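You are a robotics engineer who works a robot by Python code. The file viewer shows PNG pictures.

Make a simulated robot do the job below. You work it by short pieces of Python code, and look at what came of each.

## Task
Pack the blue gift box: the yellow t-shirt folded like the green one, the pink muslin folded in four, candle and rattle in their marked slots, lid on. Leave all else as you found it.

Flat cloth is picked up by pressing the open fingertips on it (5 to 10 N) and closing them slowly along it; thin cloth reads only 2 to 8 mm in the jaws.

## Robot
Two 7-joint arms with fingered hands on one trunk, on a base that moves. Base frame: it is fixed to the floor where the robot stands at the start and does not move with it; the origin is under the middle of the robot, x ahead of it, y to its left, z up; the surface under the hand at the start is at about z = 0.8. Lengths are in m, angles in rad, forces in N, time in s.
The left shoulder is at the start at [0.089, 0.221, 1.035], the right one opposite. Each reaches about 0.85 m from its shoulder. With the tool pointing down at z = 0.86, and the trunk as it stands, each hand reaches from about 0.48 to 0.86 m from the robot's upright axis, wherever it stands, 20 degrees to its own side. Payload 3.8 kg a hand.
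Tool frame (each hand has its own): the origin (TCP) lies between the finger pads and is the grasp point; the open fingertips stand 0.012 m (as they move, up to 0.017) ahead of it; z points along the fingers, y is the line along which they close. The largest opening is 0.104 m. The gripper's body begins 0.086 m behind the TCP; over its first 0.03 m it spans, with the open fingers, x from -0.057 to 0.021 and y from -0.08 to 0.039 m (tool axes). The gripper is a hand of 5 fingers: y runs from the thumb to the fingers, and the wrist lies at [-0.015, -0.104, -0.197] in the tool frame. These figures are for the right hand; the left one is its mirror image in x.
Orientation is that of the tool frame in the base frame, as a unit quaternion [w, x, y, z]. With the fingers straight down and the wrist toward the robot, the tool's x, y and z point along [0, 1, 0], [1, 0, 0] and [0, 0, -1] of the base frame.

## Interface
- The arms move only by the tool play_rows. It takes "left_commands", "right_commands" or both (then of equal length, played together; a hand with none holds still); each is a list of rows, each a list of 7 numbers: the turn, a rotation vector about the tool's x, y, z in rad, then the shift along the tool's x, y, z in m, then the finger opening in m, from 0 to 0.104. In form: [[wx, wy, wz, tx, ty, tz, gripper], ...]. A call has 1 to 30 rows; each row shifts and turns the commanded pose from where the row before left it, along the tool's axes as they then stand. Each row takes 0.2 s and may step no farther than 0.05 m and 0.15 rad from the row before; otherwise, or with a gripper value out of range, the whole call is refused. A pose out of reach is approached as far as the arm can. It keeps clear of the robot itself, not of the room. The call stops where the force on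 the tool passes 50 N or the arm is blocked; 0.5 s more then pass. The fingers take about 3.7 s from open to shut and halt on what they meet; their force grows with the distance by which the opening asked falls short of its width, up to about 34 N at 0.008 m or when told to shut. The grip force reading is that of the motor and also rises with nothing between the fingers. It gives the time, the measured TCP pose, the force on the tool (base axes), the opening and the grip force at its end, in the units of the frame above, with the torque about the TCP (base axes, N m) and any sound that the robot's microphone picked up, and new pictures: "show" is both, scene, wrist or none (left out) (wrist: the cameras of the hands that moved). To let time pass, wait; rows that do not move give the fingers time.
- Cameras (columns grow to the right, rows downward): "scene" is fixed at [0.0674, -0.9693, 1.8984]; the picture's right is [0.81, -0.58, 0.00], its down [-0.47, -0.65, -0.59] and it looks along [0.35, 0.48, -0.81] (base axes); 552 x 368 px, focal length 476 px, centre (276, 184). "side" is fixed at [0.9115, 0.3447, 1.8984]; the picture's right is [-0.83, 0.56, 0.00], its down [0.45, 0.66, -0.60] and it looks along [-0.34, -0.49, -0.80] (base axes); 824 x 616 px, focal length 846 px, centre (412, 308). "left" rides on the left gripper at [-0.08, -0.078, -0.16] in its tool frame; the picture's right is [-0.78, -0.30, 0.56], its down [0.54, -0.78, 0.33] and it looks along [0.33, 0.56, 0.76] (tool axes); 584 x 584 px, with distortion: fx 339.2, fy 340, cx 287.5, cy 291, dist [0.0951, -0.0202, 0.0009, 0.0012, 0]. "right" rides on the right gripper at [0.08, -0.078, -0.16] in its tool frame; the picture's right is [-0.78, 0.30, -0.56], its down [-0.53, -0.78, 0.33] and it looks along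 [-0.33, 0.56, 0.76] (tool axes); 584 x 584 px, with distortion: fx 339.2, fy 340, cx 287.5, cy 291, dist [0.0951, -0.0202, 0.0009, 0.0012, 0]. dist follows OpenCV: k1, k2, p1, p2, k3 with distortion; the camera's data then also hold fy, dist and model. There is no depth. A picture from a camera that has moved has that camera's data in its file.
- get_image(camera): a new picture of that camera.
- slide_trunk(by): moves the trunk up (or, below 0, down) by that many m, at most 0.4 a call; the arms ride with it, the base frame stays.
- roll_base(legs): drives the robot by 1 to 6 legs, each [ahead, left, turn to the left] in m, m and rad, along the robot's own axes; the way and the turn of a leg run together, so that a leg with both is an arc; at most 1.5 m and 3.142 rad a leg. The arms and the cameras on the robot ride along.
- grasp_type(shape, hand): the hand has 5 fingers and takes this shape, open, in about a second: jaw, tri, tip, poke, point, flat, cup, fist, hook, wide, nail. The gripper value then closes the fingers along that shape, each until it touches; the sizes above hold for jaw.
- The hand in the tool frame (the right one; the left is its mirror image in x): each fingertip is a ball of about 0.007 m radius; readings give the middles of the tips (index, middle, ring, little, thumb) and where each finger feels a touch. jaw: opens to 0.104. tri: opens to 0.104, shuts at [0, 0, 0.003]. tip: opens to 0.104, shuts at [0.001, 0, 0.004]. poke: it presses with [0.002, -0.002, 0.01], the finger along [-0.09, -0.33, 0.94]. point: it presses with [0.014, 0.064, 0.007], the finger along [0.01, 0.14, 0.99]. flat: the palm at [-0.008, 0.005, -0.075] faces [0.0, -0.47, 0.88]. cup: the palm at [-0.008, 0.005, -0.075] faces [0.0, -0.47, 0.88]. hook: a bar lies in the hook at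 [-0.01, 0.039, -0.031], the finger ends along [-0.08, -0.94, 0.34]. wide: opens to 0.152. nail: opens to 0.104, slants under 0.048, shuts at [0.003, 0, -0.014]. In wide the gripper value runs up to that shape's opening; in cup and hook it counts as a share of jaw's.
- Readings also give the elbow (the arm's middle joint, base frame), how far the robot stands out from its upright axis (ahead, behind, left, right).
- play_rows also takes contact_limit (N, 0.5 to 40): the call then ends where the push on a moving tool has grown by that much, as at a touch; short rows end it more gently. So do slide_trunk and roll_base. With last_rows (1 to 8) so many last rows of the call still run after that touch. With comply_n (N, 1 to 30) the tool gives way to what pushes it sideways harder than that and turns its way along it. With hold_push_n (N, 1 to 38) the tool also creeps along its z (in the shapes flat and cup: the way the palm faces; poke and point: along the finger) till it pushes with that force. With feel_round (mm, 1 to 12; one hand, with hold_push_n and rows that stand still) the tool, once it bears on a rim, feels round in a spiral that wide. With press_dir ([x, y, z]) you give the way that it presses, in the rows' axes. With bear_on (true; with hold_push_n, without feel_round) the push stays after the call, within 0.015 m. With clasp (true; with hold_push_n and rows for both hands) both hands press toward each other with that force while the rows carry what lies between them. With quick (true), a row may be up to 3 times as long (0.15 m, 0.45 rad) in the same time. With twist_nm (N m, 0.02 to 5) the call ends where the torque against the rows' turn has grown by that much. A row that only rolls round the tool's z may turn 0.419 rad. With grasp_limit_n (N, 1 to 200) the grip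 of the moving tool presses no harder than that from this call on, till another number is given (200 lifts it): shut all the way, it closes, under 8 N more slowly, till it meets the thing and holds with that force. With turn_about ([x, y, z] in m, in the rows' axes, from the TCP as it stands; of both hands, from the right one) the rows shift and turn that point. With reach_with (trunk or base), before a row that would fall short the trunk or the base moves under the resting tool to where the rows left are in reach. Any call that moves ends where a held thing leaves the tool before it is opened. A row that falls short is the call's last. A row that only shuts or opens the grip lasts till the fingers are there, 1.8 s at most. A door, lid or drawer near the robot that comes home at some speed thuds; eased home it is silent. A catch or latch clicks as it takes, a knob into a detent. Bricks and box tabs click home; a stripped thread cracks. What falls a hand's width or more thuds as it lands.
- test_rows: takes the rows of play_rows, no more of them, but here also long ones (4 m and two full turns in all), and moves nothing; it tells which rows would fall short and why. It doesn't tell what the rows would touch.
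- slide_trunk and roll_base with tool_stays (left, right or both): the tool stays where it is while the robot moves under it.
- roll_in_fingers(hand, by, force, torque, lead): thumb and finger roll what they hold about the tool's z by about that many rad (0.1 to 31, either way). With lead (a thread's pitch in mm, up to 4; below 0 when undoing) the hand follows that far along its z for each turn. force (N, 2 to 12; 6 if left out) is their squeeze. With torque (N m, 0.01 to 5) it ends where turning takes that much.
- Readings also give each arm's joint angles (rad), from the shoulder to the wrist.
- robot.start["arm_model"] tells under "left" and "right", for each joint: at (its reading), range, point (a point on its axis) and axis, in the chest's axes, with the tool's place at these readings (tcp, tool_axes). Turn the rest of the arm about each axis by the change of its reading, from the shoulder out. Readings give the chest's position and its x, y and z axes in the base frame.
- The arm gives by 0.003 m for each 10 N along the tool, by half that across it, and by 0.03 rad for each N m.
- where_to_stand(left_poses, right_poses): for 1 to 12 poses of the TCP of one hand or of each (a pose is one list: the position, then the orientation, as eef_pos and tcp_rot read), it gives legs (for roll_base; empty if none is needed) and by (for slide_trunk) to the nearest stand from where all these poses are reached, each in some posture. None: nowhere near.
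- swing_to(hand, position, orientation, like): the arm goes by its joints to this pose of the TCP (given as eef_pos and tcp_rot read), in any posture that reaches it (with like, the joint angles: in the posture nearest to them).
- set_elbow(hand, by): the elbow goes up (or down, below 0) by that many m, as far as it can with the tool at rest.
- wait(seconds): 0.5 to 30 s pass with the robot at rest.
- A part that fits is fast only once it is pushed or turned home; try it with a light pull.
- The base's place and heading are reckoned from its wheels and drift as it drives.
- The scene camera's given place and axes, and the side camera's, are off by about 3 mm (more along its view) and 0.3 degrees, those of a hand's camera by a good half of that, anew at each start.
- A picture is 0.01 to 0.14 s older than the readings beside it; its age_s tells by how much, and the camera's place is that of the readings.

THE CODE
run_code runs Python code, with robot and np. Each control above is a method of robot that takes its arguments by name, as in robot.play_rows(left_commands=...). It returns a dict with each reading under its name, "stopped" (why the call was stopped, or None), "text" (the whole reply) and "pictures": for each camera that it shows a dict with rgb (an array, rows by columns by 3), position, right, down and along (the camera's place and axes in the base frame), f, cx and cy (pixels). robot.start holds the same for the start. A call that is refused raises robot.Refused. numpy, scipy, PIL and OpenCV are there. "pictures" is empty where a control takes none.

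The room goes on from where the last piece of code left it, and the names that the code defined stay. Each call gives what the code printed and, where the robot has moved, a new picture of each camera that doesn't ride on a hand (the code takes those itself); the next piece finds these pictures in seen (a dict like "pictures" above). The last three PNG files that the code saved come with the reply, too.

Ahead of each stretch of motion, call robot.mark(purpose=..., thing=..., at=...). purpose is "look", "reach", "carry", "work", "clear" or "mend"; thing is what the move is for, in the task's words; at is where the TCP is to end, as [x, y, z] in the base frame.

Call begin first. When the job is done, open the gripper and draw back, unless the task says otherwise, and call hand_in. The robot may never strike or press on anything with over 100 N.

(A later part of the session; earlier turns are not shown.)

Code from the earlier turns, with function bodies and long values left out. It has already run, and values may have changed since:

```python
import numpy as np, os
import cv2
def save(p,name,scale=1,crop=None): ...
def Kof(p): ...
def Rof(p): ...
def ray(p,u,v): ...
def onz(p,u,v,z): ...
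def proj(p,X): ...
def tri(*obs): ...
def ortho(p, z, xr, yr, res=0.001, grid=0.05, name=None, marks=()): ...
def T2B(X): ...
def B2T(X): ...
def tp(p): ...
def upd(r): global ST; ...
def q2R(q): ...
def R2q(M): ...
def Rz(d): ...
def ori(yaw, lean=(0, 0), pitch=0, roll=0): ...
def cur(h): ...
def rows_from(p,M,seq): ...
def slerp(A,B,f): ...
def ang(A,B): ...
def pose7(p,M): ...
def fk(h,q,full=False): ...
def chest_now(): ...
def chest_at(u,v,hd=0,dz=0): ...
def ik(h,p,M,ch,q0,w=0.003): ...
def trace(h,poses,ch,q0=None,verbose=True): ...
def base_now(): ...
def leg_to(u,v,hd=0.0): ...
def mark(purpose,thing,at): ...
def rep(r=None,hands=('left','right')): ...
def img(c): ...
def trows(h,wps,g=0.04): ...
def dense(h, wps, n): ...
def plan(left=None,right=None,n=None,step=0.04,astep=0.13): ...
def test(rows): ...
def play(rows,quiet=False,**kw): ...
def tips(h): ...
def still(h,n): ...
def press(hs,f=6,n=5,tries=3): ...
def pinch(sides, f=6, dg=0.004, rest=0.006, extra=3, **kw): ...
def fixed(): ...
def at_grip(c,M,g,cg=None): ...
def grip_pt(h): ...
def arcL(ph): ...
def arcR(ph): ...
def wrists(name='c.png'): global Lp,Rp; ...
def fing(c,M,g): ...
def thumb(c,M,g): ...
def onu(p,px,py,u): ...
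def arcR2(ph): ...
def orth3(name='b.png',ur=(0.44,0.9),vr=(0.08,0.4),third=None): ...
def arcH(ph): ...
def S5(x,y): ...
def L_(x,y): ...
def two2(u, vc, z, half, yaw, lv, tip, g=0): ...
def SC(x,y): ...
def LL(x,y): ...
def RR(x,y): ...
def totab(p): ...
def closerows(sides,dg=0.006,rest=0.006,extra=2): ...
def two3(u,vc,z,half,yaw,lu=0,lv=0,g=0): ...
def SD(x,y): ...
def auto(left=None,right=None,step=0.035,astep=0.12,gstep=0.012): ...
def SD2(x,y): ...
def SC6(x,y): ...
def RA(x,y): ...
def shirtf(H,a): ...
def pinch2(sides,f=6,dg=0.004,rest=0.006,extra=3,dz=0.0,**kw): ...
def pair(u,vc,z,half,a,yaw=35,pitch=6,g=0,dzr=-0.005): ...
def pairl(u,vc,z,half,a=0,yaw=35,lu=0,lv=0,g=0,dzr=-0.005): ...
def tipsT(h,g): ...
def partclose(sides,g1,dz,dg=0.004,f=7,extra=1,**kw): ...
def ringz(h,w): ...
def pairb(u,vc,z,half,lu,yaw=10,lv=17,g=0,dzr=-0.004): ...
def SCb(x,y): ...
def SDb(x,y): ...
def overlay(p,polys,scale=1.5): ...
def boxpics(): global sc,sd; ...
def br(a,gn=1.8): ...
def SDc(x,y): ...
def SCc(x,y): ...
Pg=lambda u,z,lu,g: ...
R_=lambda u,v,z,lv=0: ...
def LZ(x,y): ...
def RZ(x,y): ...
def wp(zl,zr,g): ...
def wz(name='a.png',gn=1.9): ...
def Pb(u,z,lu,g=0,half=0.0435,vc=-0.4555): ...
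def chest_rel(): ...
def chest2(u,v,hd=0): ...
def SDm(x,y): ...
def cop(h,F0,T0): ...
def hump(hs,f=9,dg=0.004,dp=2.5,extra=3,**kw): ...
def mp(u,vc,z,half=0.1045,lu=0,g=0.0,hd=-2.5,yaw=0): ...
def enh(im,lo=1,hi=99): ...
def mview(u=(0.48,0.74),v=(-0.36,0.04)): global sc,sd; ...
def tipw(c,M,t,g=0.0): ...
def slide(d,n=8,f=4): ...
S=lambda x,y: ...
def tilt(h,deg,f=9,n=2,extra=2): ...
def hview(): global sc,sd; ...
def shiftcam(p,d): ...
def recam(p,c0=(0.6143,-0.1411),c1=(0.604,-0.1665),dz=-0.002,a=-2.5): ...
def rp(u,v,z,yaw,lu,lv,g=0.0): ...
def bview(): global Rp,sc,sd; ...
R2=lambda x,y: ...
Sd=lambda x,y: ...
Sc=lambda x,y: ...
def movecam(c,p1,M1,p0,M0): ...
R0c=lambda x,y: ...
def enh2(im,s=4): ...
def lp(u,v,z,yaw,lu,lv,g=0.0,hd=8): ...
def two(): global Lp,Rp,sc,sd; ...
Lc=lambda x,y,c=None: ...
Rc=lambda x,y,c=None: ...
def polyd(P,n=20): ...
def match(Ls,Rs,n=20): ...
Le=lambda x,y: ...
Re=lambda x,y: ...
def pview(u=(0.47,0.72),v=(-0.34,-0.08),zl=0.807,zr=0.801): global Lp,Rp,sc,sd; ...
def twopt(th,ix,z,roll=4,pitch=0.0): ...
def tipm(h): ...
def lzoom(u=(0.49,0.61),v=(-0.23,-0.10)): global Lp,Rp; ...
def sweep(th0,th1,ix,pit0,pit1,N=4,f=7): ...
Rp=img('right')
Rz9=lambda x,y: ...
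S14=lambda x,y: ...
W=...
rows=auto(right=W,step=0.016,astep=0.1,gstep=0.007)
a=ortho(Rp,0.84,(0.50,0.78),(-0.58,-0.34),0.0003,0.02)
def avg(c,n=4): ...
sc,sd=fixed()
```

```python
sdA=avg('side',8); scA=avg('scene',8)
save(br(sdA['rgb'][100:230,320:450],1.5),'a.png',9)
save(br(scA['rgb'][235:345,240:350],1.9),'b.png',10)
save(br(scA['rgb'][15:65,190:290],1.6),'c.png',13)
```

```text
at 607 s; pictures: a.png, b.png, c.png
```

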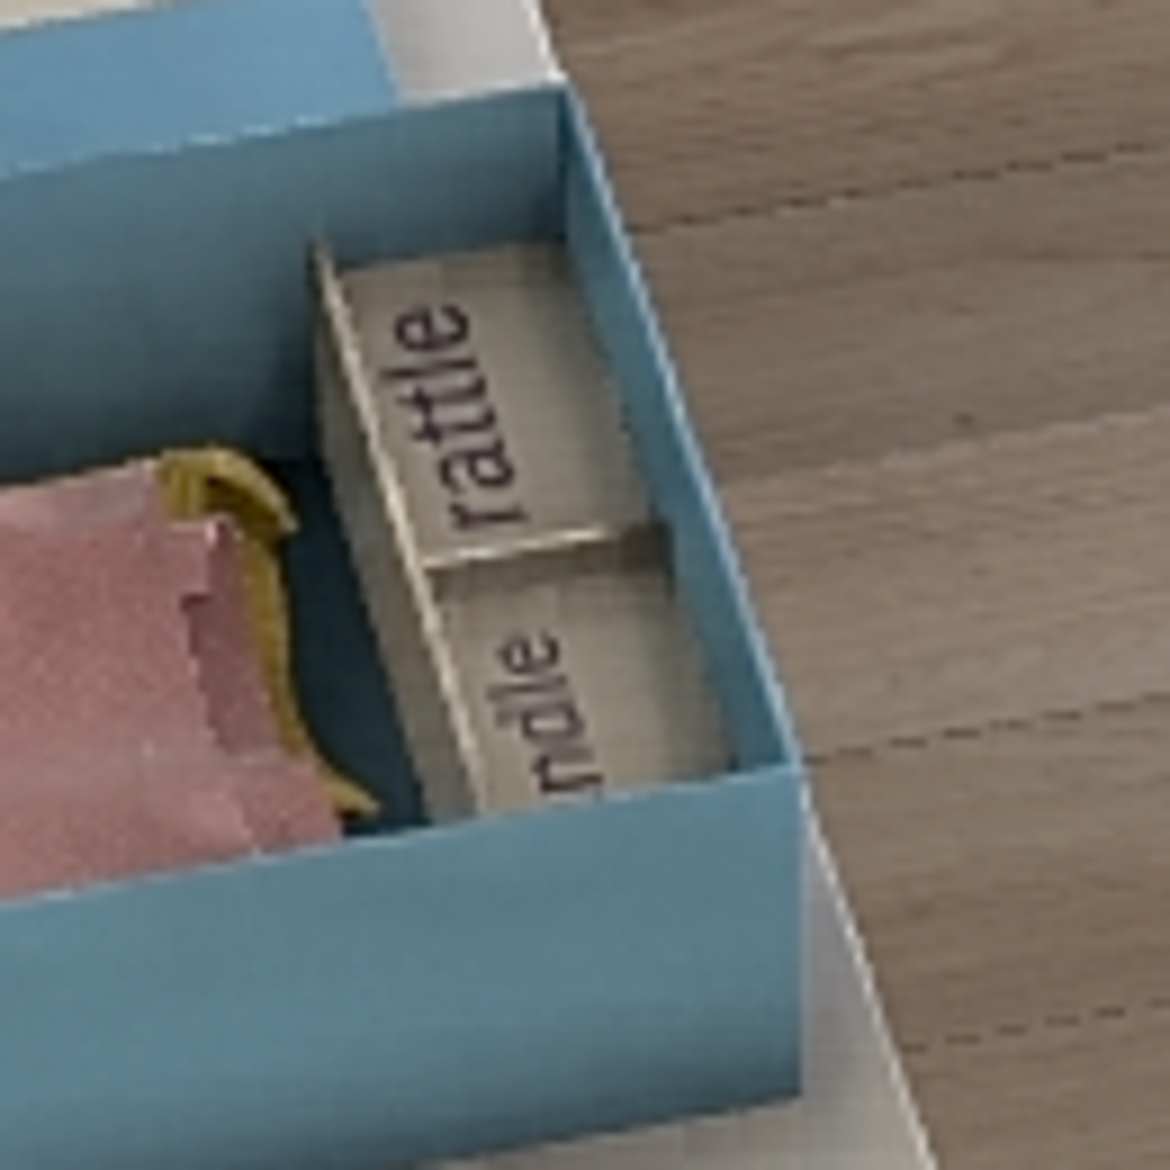

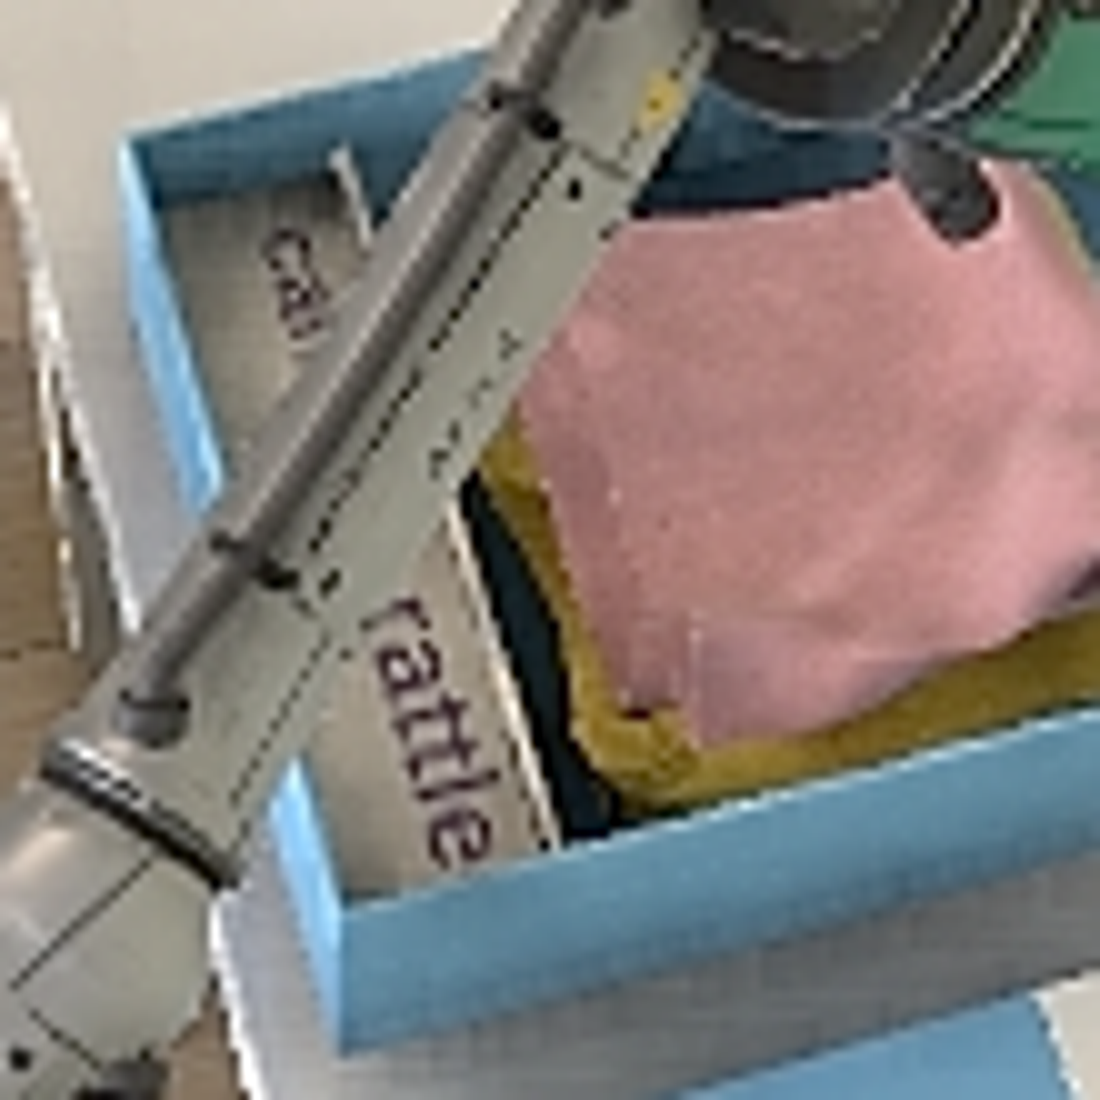

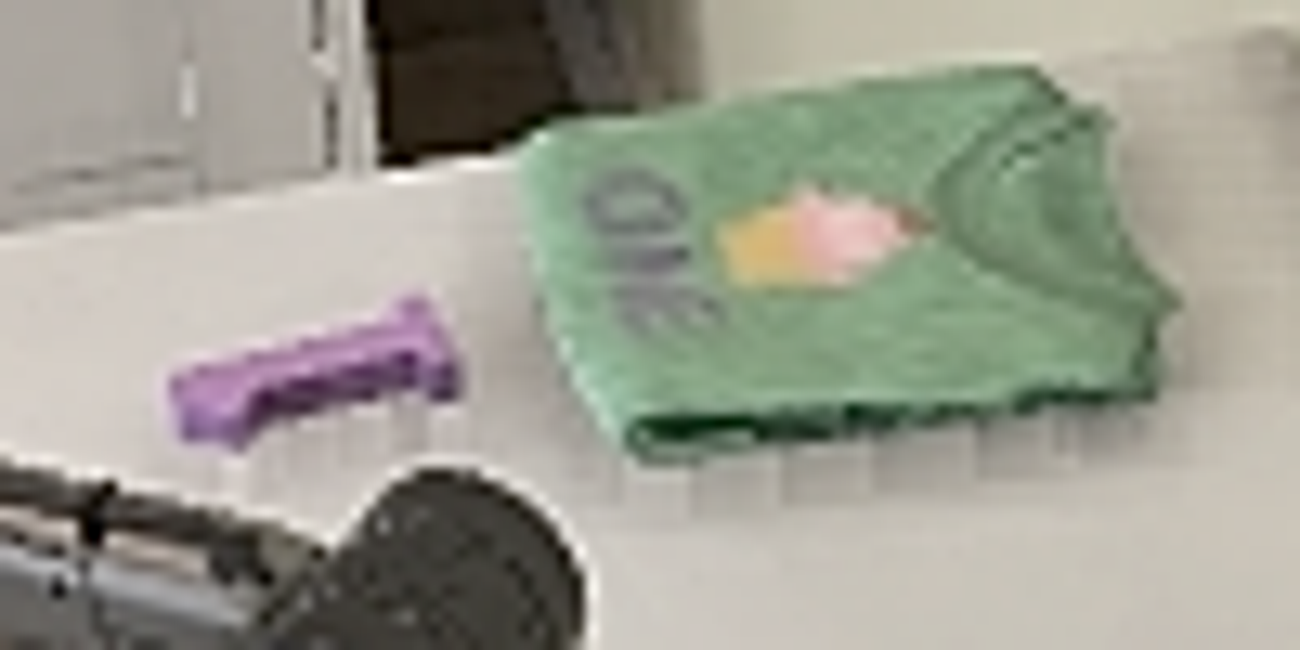

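```python
S9=lambda x,y:(320+x/9-0.5,100+y/9-0.5)
C10=lambda x,y:(240+x/10-0.5,235+y/10-0.5)
for nm,a,b in [('NL rim',S9(800,765),C10(122,138)),('NR rim',S9(567,82),C10(342,905)),('r of rattle',S9(520,518),C10(365,625)),('e of rattle top',S9(433,308),C10(465,868)),('l top',S9(383,375),C10(485,785))]:
    print(nm,tri((sdA,*a),(scA,*b)))
for z in (0.835,0.84,0.845,0.85,0.855):
    print(z,'rattle far-right floor',onz(sdA,*S9(337,272),z),'near-right floor',onz(sdA,*S9(565,240),z),'candle NL floor',onz(scA,*C10(160,208),z),'FL',onz(scA,*C10(335,178),z))
for z in (0.853,0.858,0.863):
    print(z,'part right',onz(sdA,*S9(317,243),z),'div',onz(sdA,*S9(425,565),z),onz(sdA,*S9(665,522),z),'part left',onz(scA,*C10(340,150),z))
C13=lambda x,y:(190+x/13-0.5,15+y/13-0.5)
for nm,x,y in [('top L',172,380),('top R',185,420),('flag',235,430),('foot L',415,298),('foot R',460,365),('stem L mid',300,342),('stem R mid',320,372)]:
    print(nm,onz(scA,*C13(x,y),0.815))
print(onz(scA,*C13(445,400),0.80),onz(scA,*C13(640,465),0.80),onz(scA,*C13(235,448),0.80))
```

```text
NL rim (array([ 0.4933, -0.3412,  0.8909]), [0.0037, 0.0037])
NR rim (array([ 0.4932, -0.5361,  0.8928]), [0.0032, 0.0032])
r of rattle (array([ 0.5208, -0.4593,  0.8514]), [0.004, 0.004])
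e of rattle top (array([ 0.5256, -0.5215,  0.8532]), [0.003, 0.003])
l top (array([ 0.5376, -0.5044,  0.8528]), [0.0051, 0.0051])
0.835 rattle far-right floor [ 0.5418 -0.5581  0.835 ] near-right floor [ 0.4939 -0.5561  0.835 ] candle NL floor [ 0.4992 -0.3318  0.835 ] FL [ 0.5436 -0.3355  0.835 ]
0.84 rattle far-right floor [ 0.5427 -0.5524  0.84  ] near-right floor [ 0.4951 -0.5505  0.84  ] candle NL floor [ 0.4988 -0.3344  0.84  ] FL [ 0.5429 -0.3381  0.84  ]
0.845 rattle far-right floor [ 0.5436 -0.5468  0.845 ] near-right floor [ 0.4962 -0.5449  0.845 ] candle NL floor [ 0.4983 -0.337   0.845 ] FL [ 0.5422 -0.3407  0.845 ]
0.85 rattle far-right floor [ 0.5446 -0.5412  0.85  ] near-right floor [ 0.4973 -0.5393  0.85  ] candle NL floor [ 0.4978 -0.3396  0.85  ] FL [ 0.5415 -0.3433  0.85  ]
0.855 rattle far-right floor [ 0.5455 -0.5356  0.855 ] near-right floor [ 0.4985 -0.5337  0.855 ] candle NL floor [ 0.4973 -0.3423  0.855 ] FL [ 0.5408 -0.3459  0.855 ]
0.853 part right [ 0.5473 -0.5474  0.853 ] div [ 0.546  -0.4502  0.853 ] [ 0.4974 -0.4505  0.853 ] part left [ 0.5444 -0.3377  0.853 ]
0.858 part right [ 0.5482 -0.5417  0.858 ] div [ 0.5469 -0.445   0.858 ] [ 0.4986 -0.4453  0.858 ] part left [ 0.5437 -0.3403  0.858 ]
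0.863 part right [ 0.5491 -0.5361  0.863 ] div [ 0.5478 -0.4398  0.863 ] [ 0.4997 -0.4401  0.863 ] part left [ 0.543  -0.3429  0.863 ]
top L [0.5278 0.5589 0.815 ]
top R [0.5281 0.5406 0.815 ]
flag [0.5405 0.5326 0.815 ]
foot L [0.6003 0.5765 0.815 ]
foot R [0.6062 0.5437 0.815 ]
stem L mid [0.5653 0.5658 0.815 ]
stem R mid [0.5681 0.5512 0.815 ]
[0.6018 0.5493 0.8   ] [0.6481 0.5067 0.8   ] [0.5411 0.5444 0.8   ]
at 607 s; pictures: none, as the robot has not moved
```

```python
def planeview(p,o,ex,ey,xr,yr,res=0.00025,grid=0.01):
    xs=np.arange(xr[0],xr[1],res); ys=np.arange(yr[1],yr[0],-res)
    XX,YY=np.meshgrid(xs,ys)
    P=o+XX.reshape(-1,1)*ex+YY.reshape(-1,1)*ey
    uv=proj(p,P).astype(np.float32)
    im=np.ascontiguousarray(cv2.remap(br(p['rgb'],2.0).astype(np.uint8),uv[:,0].reshape(XX.shape),uv[:,1].reshape(XX.shape),cv2.INTER_CUBIC))
    ov=im.copy()
    for x in np.arange(np.ceil(xr[0]/grid)*grid,xr[1],grid):
        c=int(round((x-xr[0])/res)); cv2.line(ov,(c,0),(c,im.shape[0]),(255,255,255),1); cv2.putText(im,'%d'%round(x*1000),(c+1,12),0,0.4,(255,0,0),1)
    for y in np.arange(np.ceil(yr[0]/grid)*grid,yr[1],grid):
        r=int(round((yr[1]-y)/res)); cv2.line(ov,(0,r),(im.shape[1],r),(255,255,255),1); cv2.putText(im,'%d'%round(y*1000),(1,r-2),0,0.4,(255,0,0),1)
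    return cv2.addWeighted(ov,0.3,im,0.7,0)
Lp=img('left'); Rp=img('right')
p,M=cur('right'); pl,Ml=cur('left')
print((tipm('right')-p)@M); print((tipm('left')-pl)@Ml)
a=planeview(recam(sdA),p,M[:,1],-M[:,2],(-0.08,0.08),(-0.03,0.12))
b=planeview(Rp,p,M[:,1],-M[:,2],(-0.08,0.08),(-0.03,0.12))
c=planeview(Lp,pl,Ml[:,1],-Ml[:,2],(-0.08,0.08),(-0.03,0.12))
d=planeview(recam(scA),pl,Ml[:,1],-Ml[:,2],(-0.08,0.08),(-0.03,0.12))
save(np.vstack([np.hstack([a,b]),np.hstack([d,c])]),'a.png',1)
wrists()
```

```text
[[ 0.0058  0.0273  0.0035]
 [-0.0111  0.0268  0.004 ]
 [-0.0287  0.0263  0.0003]
 [-0.0433  0.0292 -0.0117]
 [-0.0005 -0.0277  0.0026]]
[[-0.0075  0.0013  0.0037]
 [ 0.0107  0.0039  0.0038]
 [ 0.0283  0.0036  0.0007]
 [ 0.0425  0.0056 -0.012 ]
 [ 0.0015 -0.0072  0.0021]]
at 607 s; pictures: a.png, c.png
```

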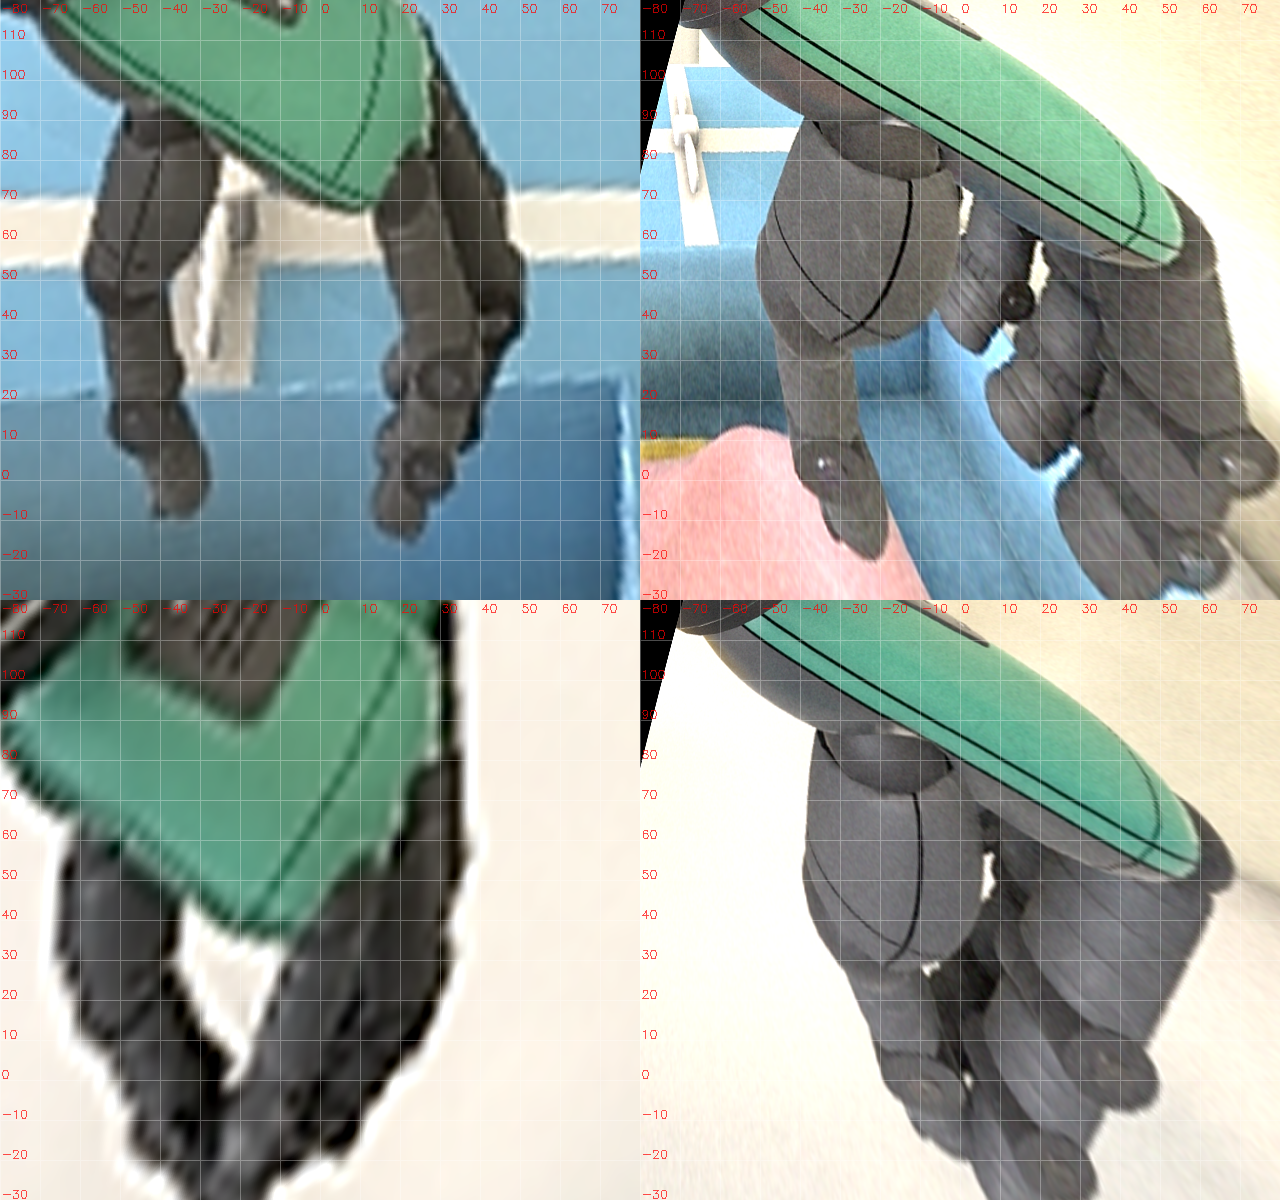

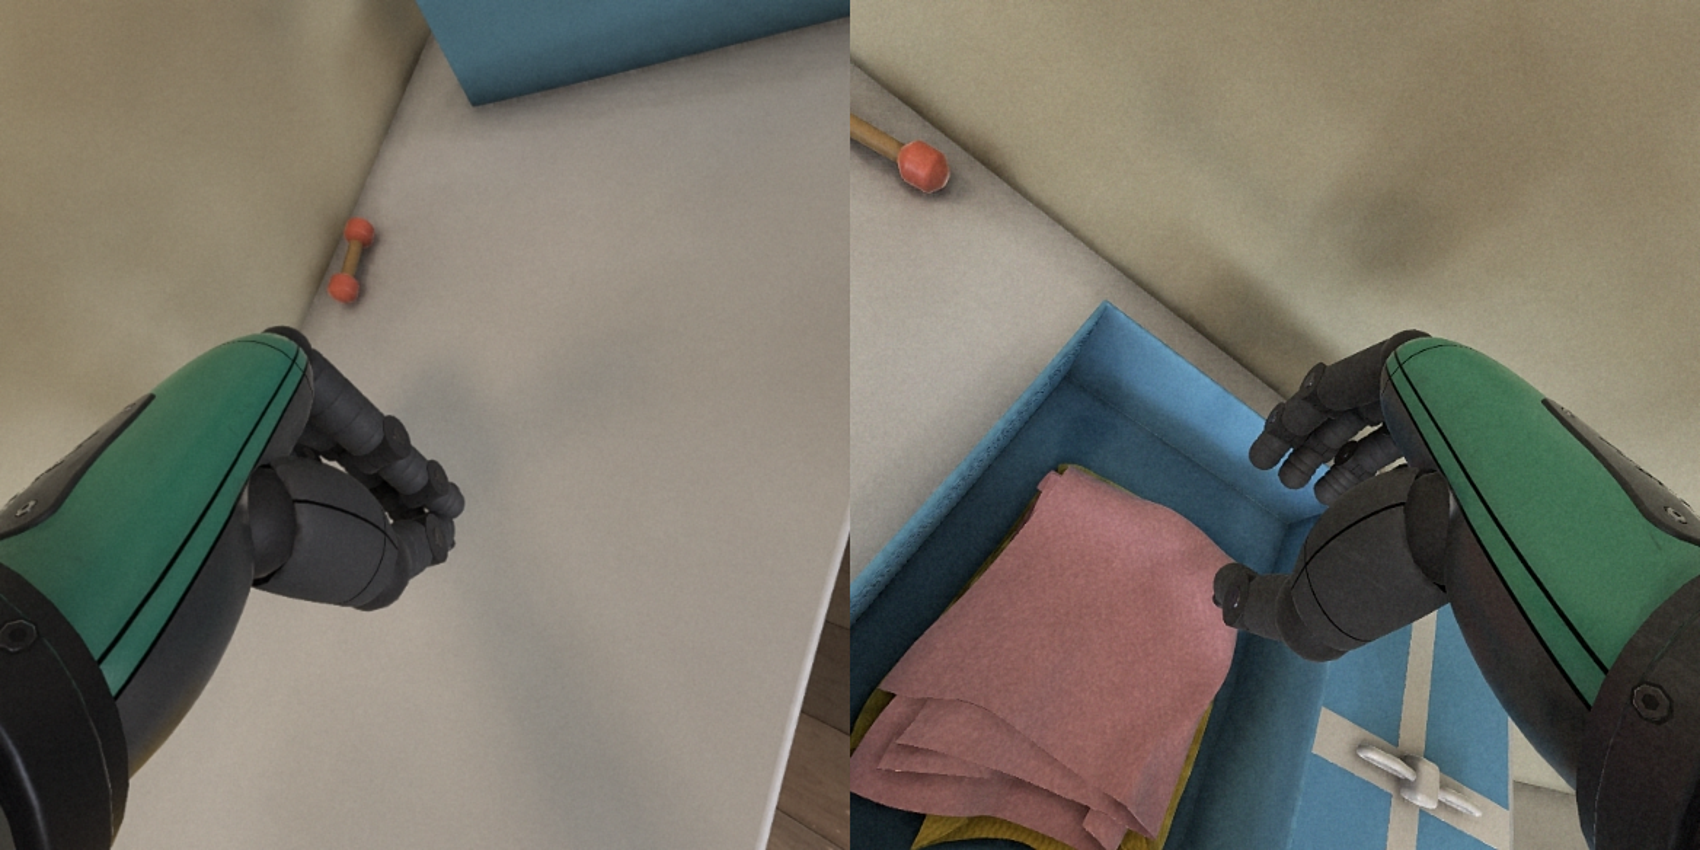

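```python
print('left cabinets',onz(sc,125,68,0),onz(sc,20,88,0),onz(sc,180,58,0))
print('right cabinets',onz(sd,430,62,0),onz(sd,560,45,0),onz(sd,380,70,0))
print('table corners',onz(sc,184,35,0.8),onz(sc,290,18,0.8),onz(sd,365,57,0.8),onz(sd,165,87,0.8))
s=584/850
Lx=lambda x,y:(x*s,y*s); Rx=lambda x,y:((x-850)*s,y*s)
print(tri((Lp,*Lx(359,233)),(Rp,*Rx(924,166))), onz(Lp,*Lx(359,233),0.818), onz(Lp,*Lx(344,288),0.818), onz(Rp,*Rx(924,166),0.811))
print('wall L',[onz(Lp,*Lx(*q),0.804) for q in((420,58),(365,190),(312,300))],'wall R',[onz(Rp,*Rx(*q),0.797) for q in((855,65),(1000,175),(1270,385))])
b0=np.array(base_now()[:2])
def trel(h,wps,bv,bu=None):
    d=np.array([0 if bu is None else b0[0]-bu,b0[1]-bv,0])
    test(auto(**{h:[(p+d,M,g) for p,M,g in wps]},step=0.049,astep=0.148))
for bv in (0.15,0.25,0.35):
    print('candle',bv); trel('left',[(np.array([0.60,0.55,0.87]),ori(-85,lean=(-5,0)),0.03),(np.array([0.60,0.55,0.817]),ori(-85,lean=(-5,0)),0.03)],bv)
for bv in (-0.35,-0.42,-0.5):
    print('slots',bv); trel('left',[rp(0.515,-0.42,0.92,0,28,-10,0.016),rp(0.515,-0.42,0.875,0,28,-10,0.016),rp(0.515,-0.42,0.92,0,28,0,0.016),rp(0.51,-0.51,0.92,0,28,0,0.016),rp(0.51,-0.51,0.875,0,28,0,0.016)],bv)
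```

```text
left cabinets [0.1324 1.5439 0.    ] [-0.4714  1.5305 -0.    ] [0.4665 1.5468 0.    ]
right cabinets [ 0.0608 -1.7832  0.    ] [-0.4237 -1.7628  0.    ] [ 0.2441 -1.7829 -0.    ]
table corners [0.4719 0.6487 0.8   ] [0.8824 0.6433 0.8   ] [ 0.4728 -0.8124  0.8   ] [ 0.8833 -0.8163  0.8   ]
(array([ 0.8429, -0.2504,  0.8108]), [0.0063, 0.0063]) [ 0.843  -0.2459  0.818 ] [ 0.833  -0.1906  0.818 ] [ 0.8353 -0.2544  0.811 ]
wall L [array([ 0.8764, -0.4545,  0.804 ]), array([ 0.8796, -0.3061,  0.804 ]), array([ 0.8913, -0.1855,  0.804 ])] wall R [array([ 0.8799, -0.189 ,  0.797 ]), array([ 0.8773, -0.277 ,  0.797 ]), array([ 0.8646, -0.5189,  0.797 ])]
candle 0.15
rows 8 | every row is in reach
candle 0.25
rows 7 | every row is in reach
candle 0.35
rows 7 | every row is in reach
slots -0.35
rows 20 | every row is in reach
slots -0.42
rows 16 | every row is in reach
slots -0.5
rows 16 | every row is in reach
at 607 s; pictures: scene, side
```

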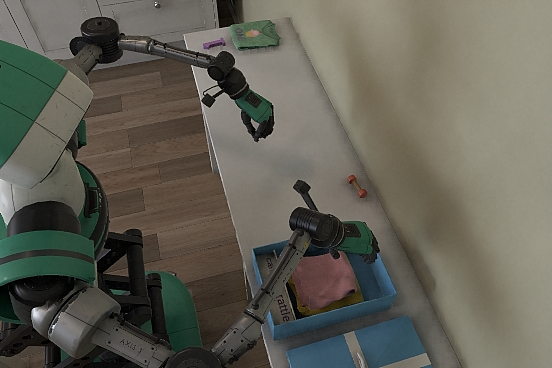

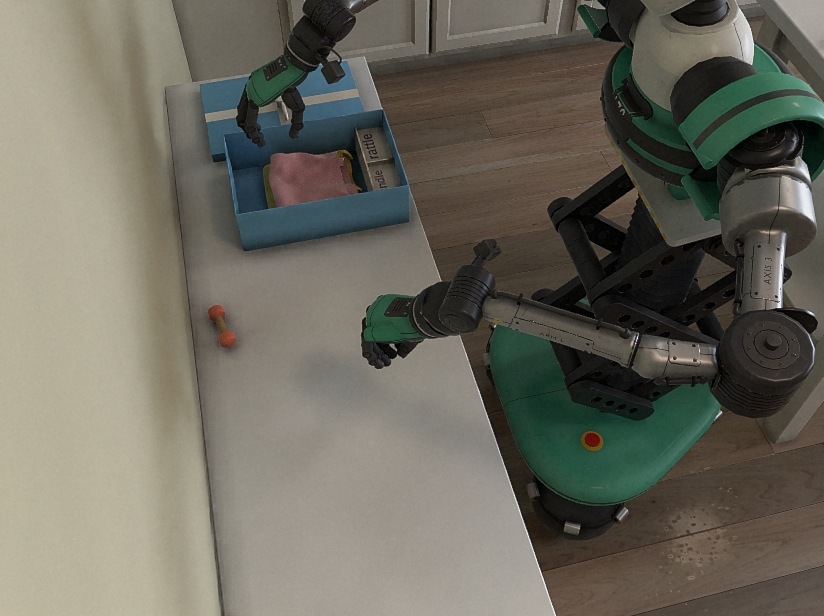

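```python
mark('reach','candle',(0.587,0.534,0.875))
r=upd(robot.roll_base(legs=[[0,0.45,0]])); print(r['stopped'],base_now())
rows=auto(left=[(np.array([0.587,0.534,0.872]),ori(-84.5),0.04)],step=0.03)
if test(rows): play(rows)
Lp=avg('left',3); sc,sd=fixed()
save(br(Lp['rgb'],1.1),'c.png',2)
save(ortho(Lp,0.818,(0.50,0.70),(0.44,0.64),0.0002,0.01),'a.png',1)
save(br(sc['rgb'][0:120,150:310],1.5),'b.png',7)
```

```text
None (np.float64(0.08125350858283976), np.float64(0.20745900159544386), np.float64(-0.0661888203491397))
rows 6 | every row is in reach
left p [0.587  0.5341 0.8723] z [ 0. -0. -1.] y [ 0.09 -1.    0.  ] F [-0.1 -0.5 -0.5] open 0.0371 gf 0.1 q [ 1.26  1.26 -1.25  1.45  2.09 -1.28 -1.38] elb [0.27 0.69 1.11]
  > t: 612.5
  > left joints allow a turn about the tool's z of: [1.92, -3.84]
at 613 s; pictures: scene, side, c.png, a.png, b.png
```

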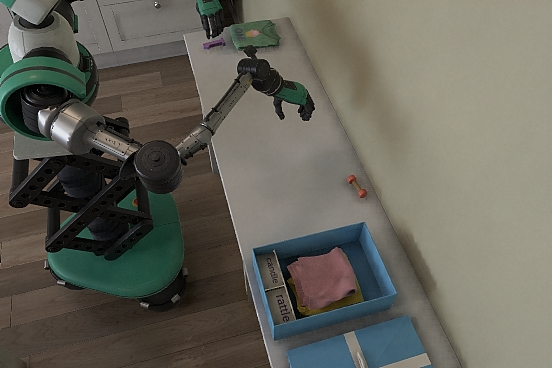

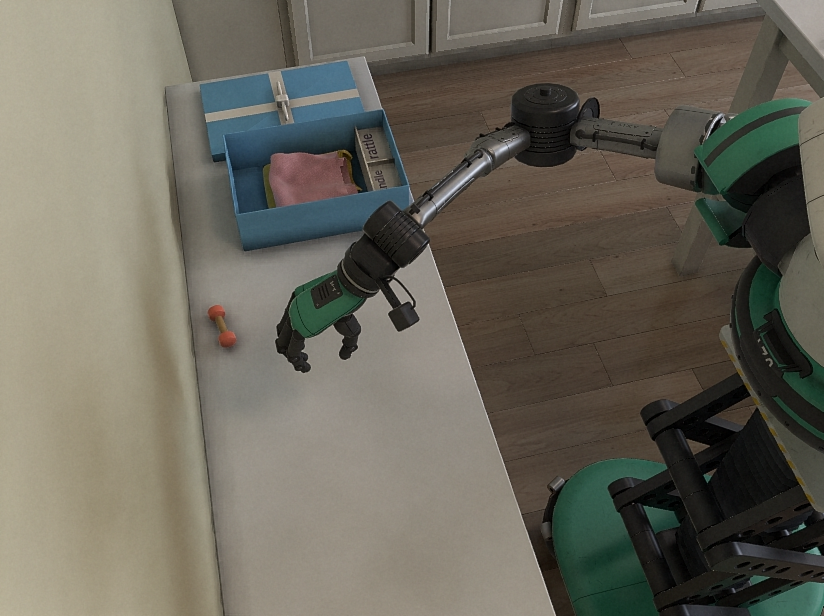

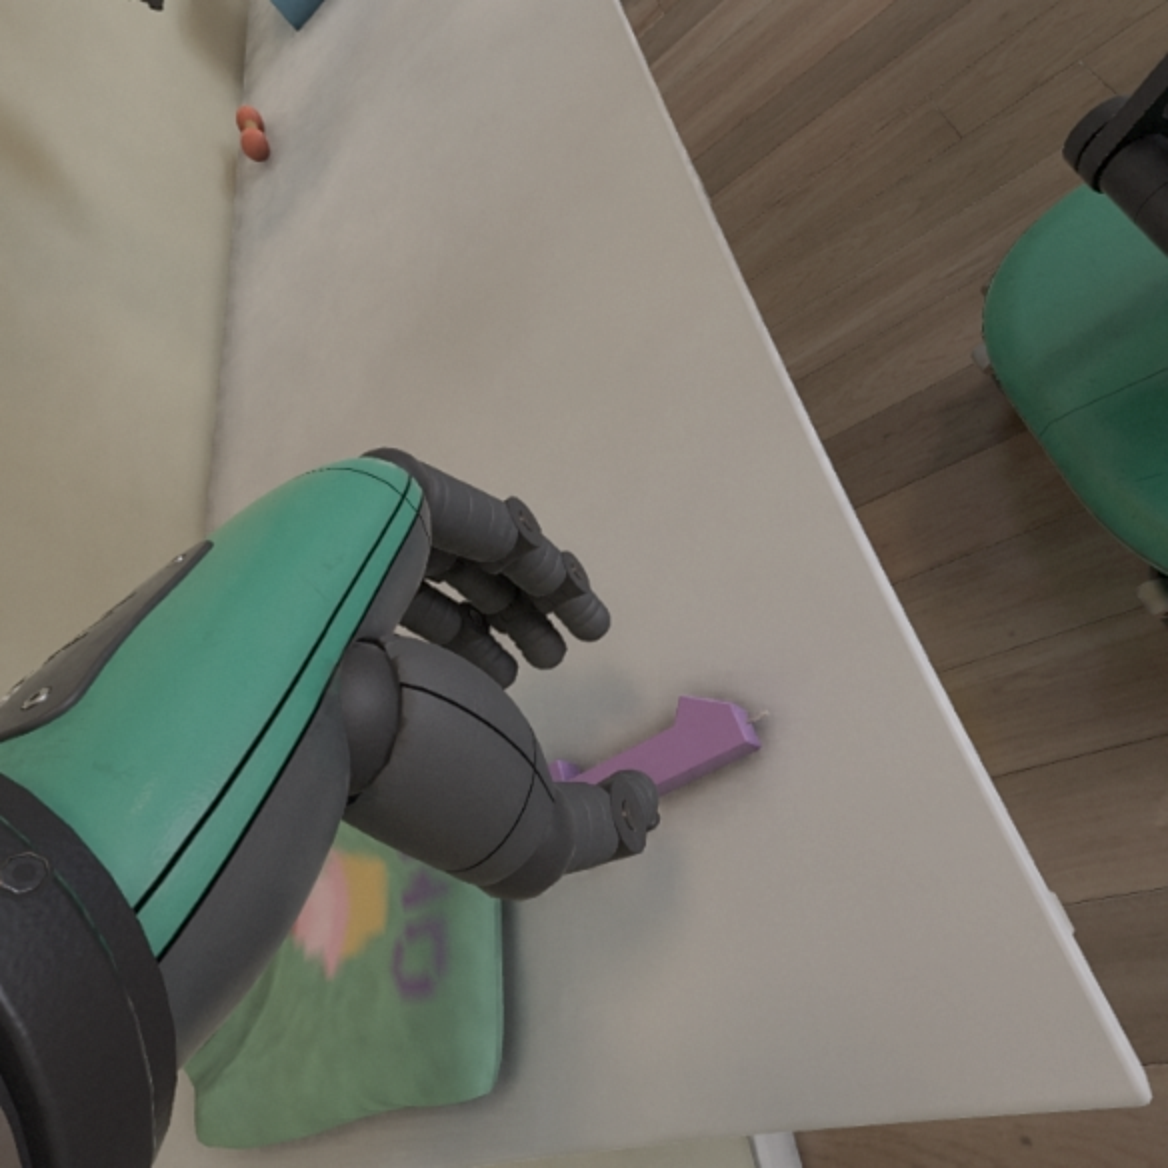

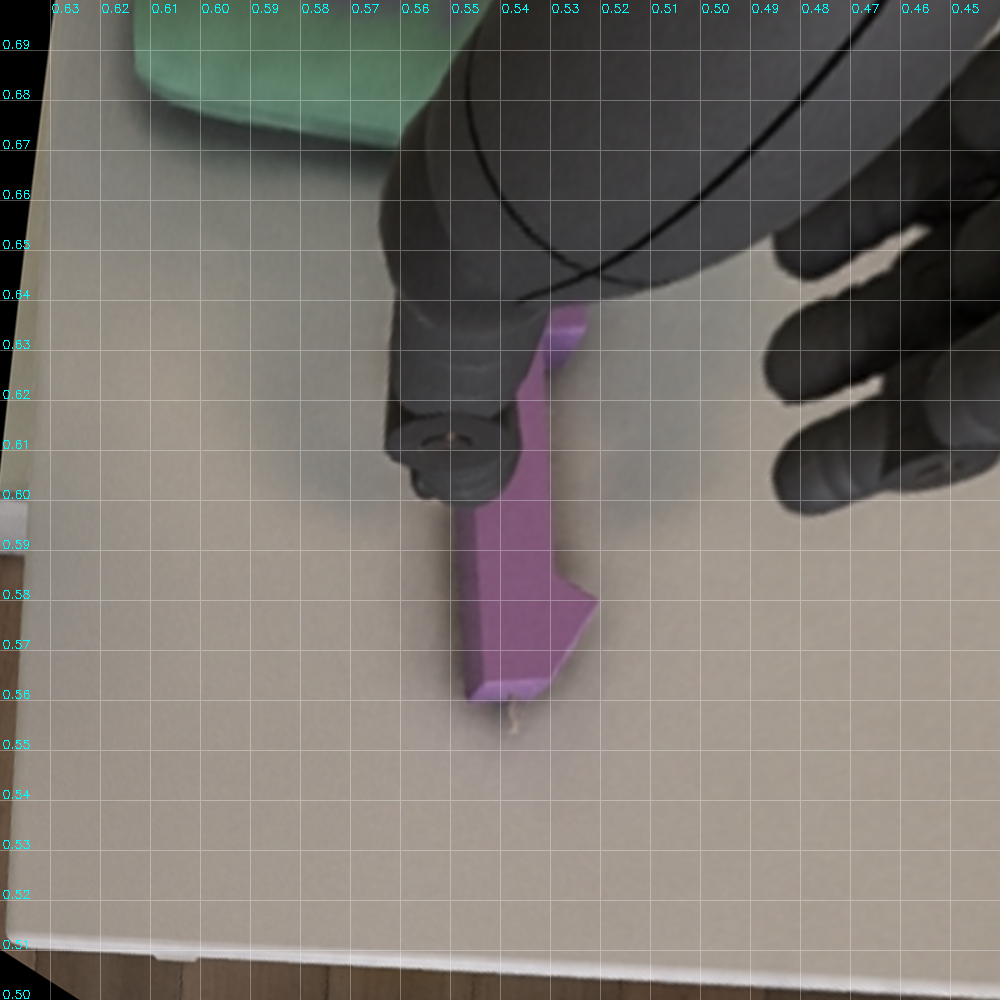

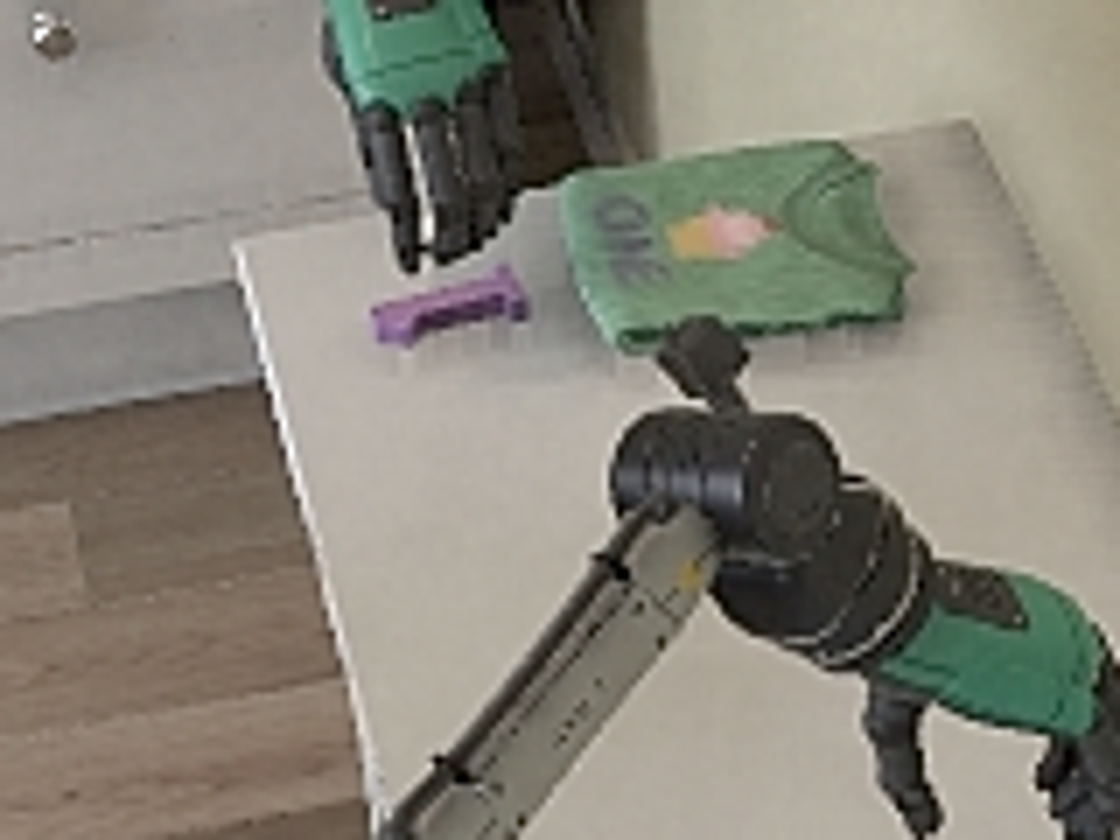

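```python
mark('reach','candle',(0.600,0.5375,0.816))
Mc=ori(-88)
play(auto(left=[(np.array([0.599,0.5372,0.845]),Mc,0.036),(np.array([0.600,0.5375,0.826]),Mc,0.036)],step=0.018),quiet=True)
play(auto(left=[(np.array([0.600,0.5375,0.811]),Mc,0.036)],step=0.003),contact_limit=2)
Lp=avg('left',3); save(br(Lp['rgb'][200:480,180:460],1.3),'c.png',4); print(tipm('left'))
```

```text
STOPPED: stopped in row 5 (left hand): the force on the tool changed by as much as was asked; the commanded pose now lies on the row's line, as far along as the tool got
left p [0.6005 0.5371 0.8153] z [ 0.  0. -1.] y [ 0.03 -1.   -0.  ] F [-0.4 -0.6  0.8] open 0.036 gf 0.1 q [ 1.24  1.15 -1.31  1.28  2.1  -1.26 -1.54] elb [0.29 0.67 1.09]
  > t: 615.4
  > left_touch: [-, [0.0086, 0.0227, 0.0116], -, -, -]
  > left joints allow a turn about the tool's z of: [1.745, -4.014]
  > stopped in row 5 (left hand): the force on the tool changed by as much as was asked; the commanded pose now lies on the row's line, as far along as the tool got
[array([0.5959, 0.5119, 0.8108]), array([0.6125, 0.5125, 0.8114]), array([0.629 , 0.5134, 0.815 ]), array([0.6445, 0.511 , 0.8267]), array([0.5996, 0.5634, 0.812 ])]
at 615 s; pictures: scene, side, c.png
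```

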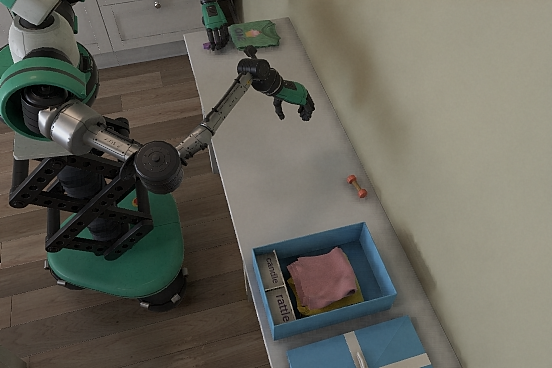

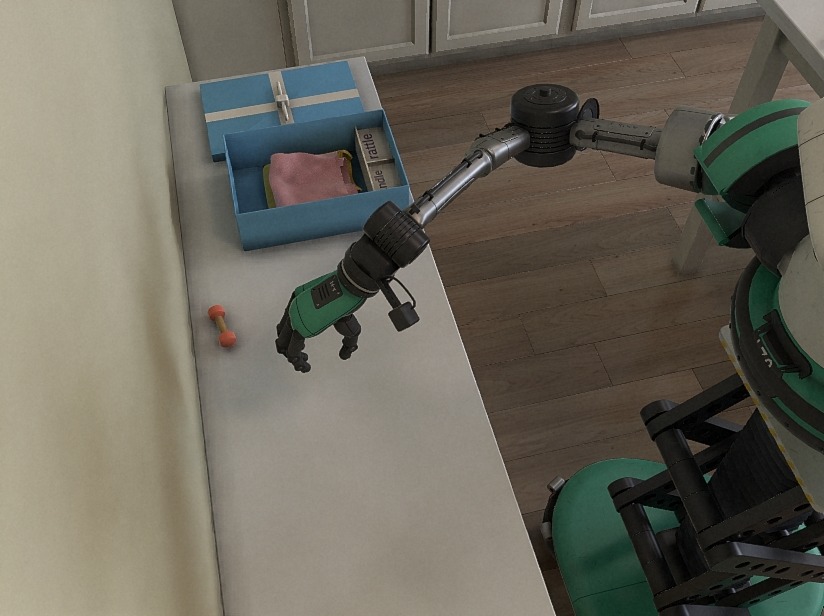

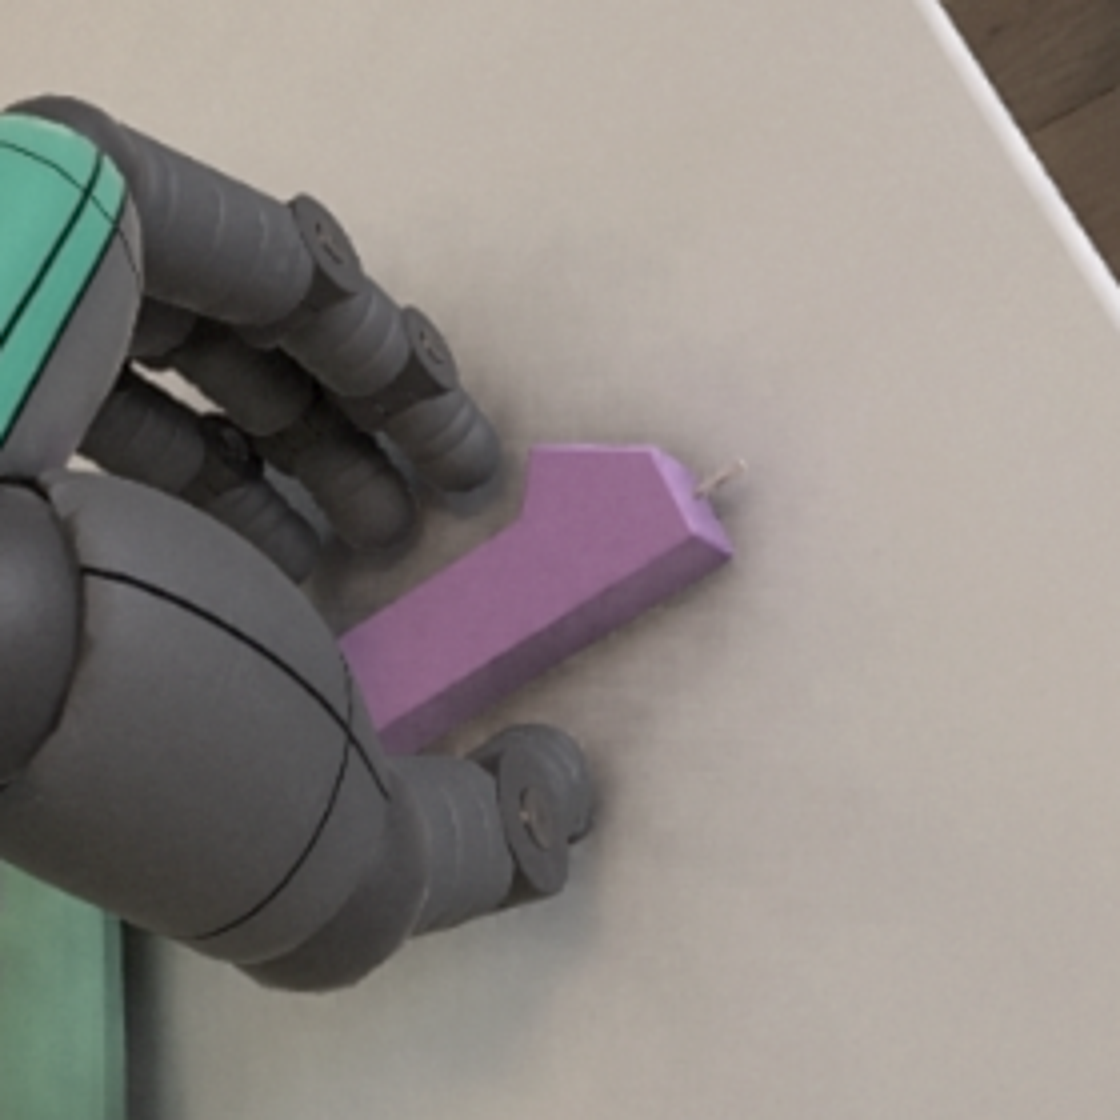

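```python
mark('reach','candle',(0.6005,0.5372,0.8158))
rows={'left_commands':[[0,0,0,0,0,-0.0005,0.026],[0,0,0,0,0,0,0.0],[0,0,0,0,0,0,0.0],[0,0,0,0,0,0,0.0]]}
play(rows,grasp_limit_n=7)
Lp=avg('left',3); save(br(Lp['rgb'][200:480,180:460],1.3),'c.png',4); print(tipm('left'))
```

```text
left p [0.6003 0.5381 0.8159] z [ 0.  0. -1.] y [ 0.03 -1.   -0.  ] F [-0.1 -0.6 -0.3] open 0.027 gf 6.5 q [ 1.24  1.15 -1.31  1.28  2.1  -1.26 -1.54] elb [0.29 0.67 1.09]
  > t: 616.7
  > left_mean force: [-0.29, -0.45, -0.34]
  > left_touch: [[-0.0059, 0.0153, 0.0044], [0.0108, 0.0139, 0.0043], [0.0284, 0.0129, 0.0019], -, [0.0008, -0.0151, 0.0029]]
  > right_mean force: [-0.24, 0.31, 0.57]
  > left joints allow a turn about the tool's z of: [1.745, -4.014]
[array([0.5943, 0.5181, 0.8116]), array([0.6126, 0.5182, 0.8121]), array([0.6289, 0.5207, 0.8147]), array([0.6427, 0.5204, 0.8276]), array([0.5995, 0.5591, 0.8129])]
at 617 s; pictures: scene, side, c.png
```

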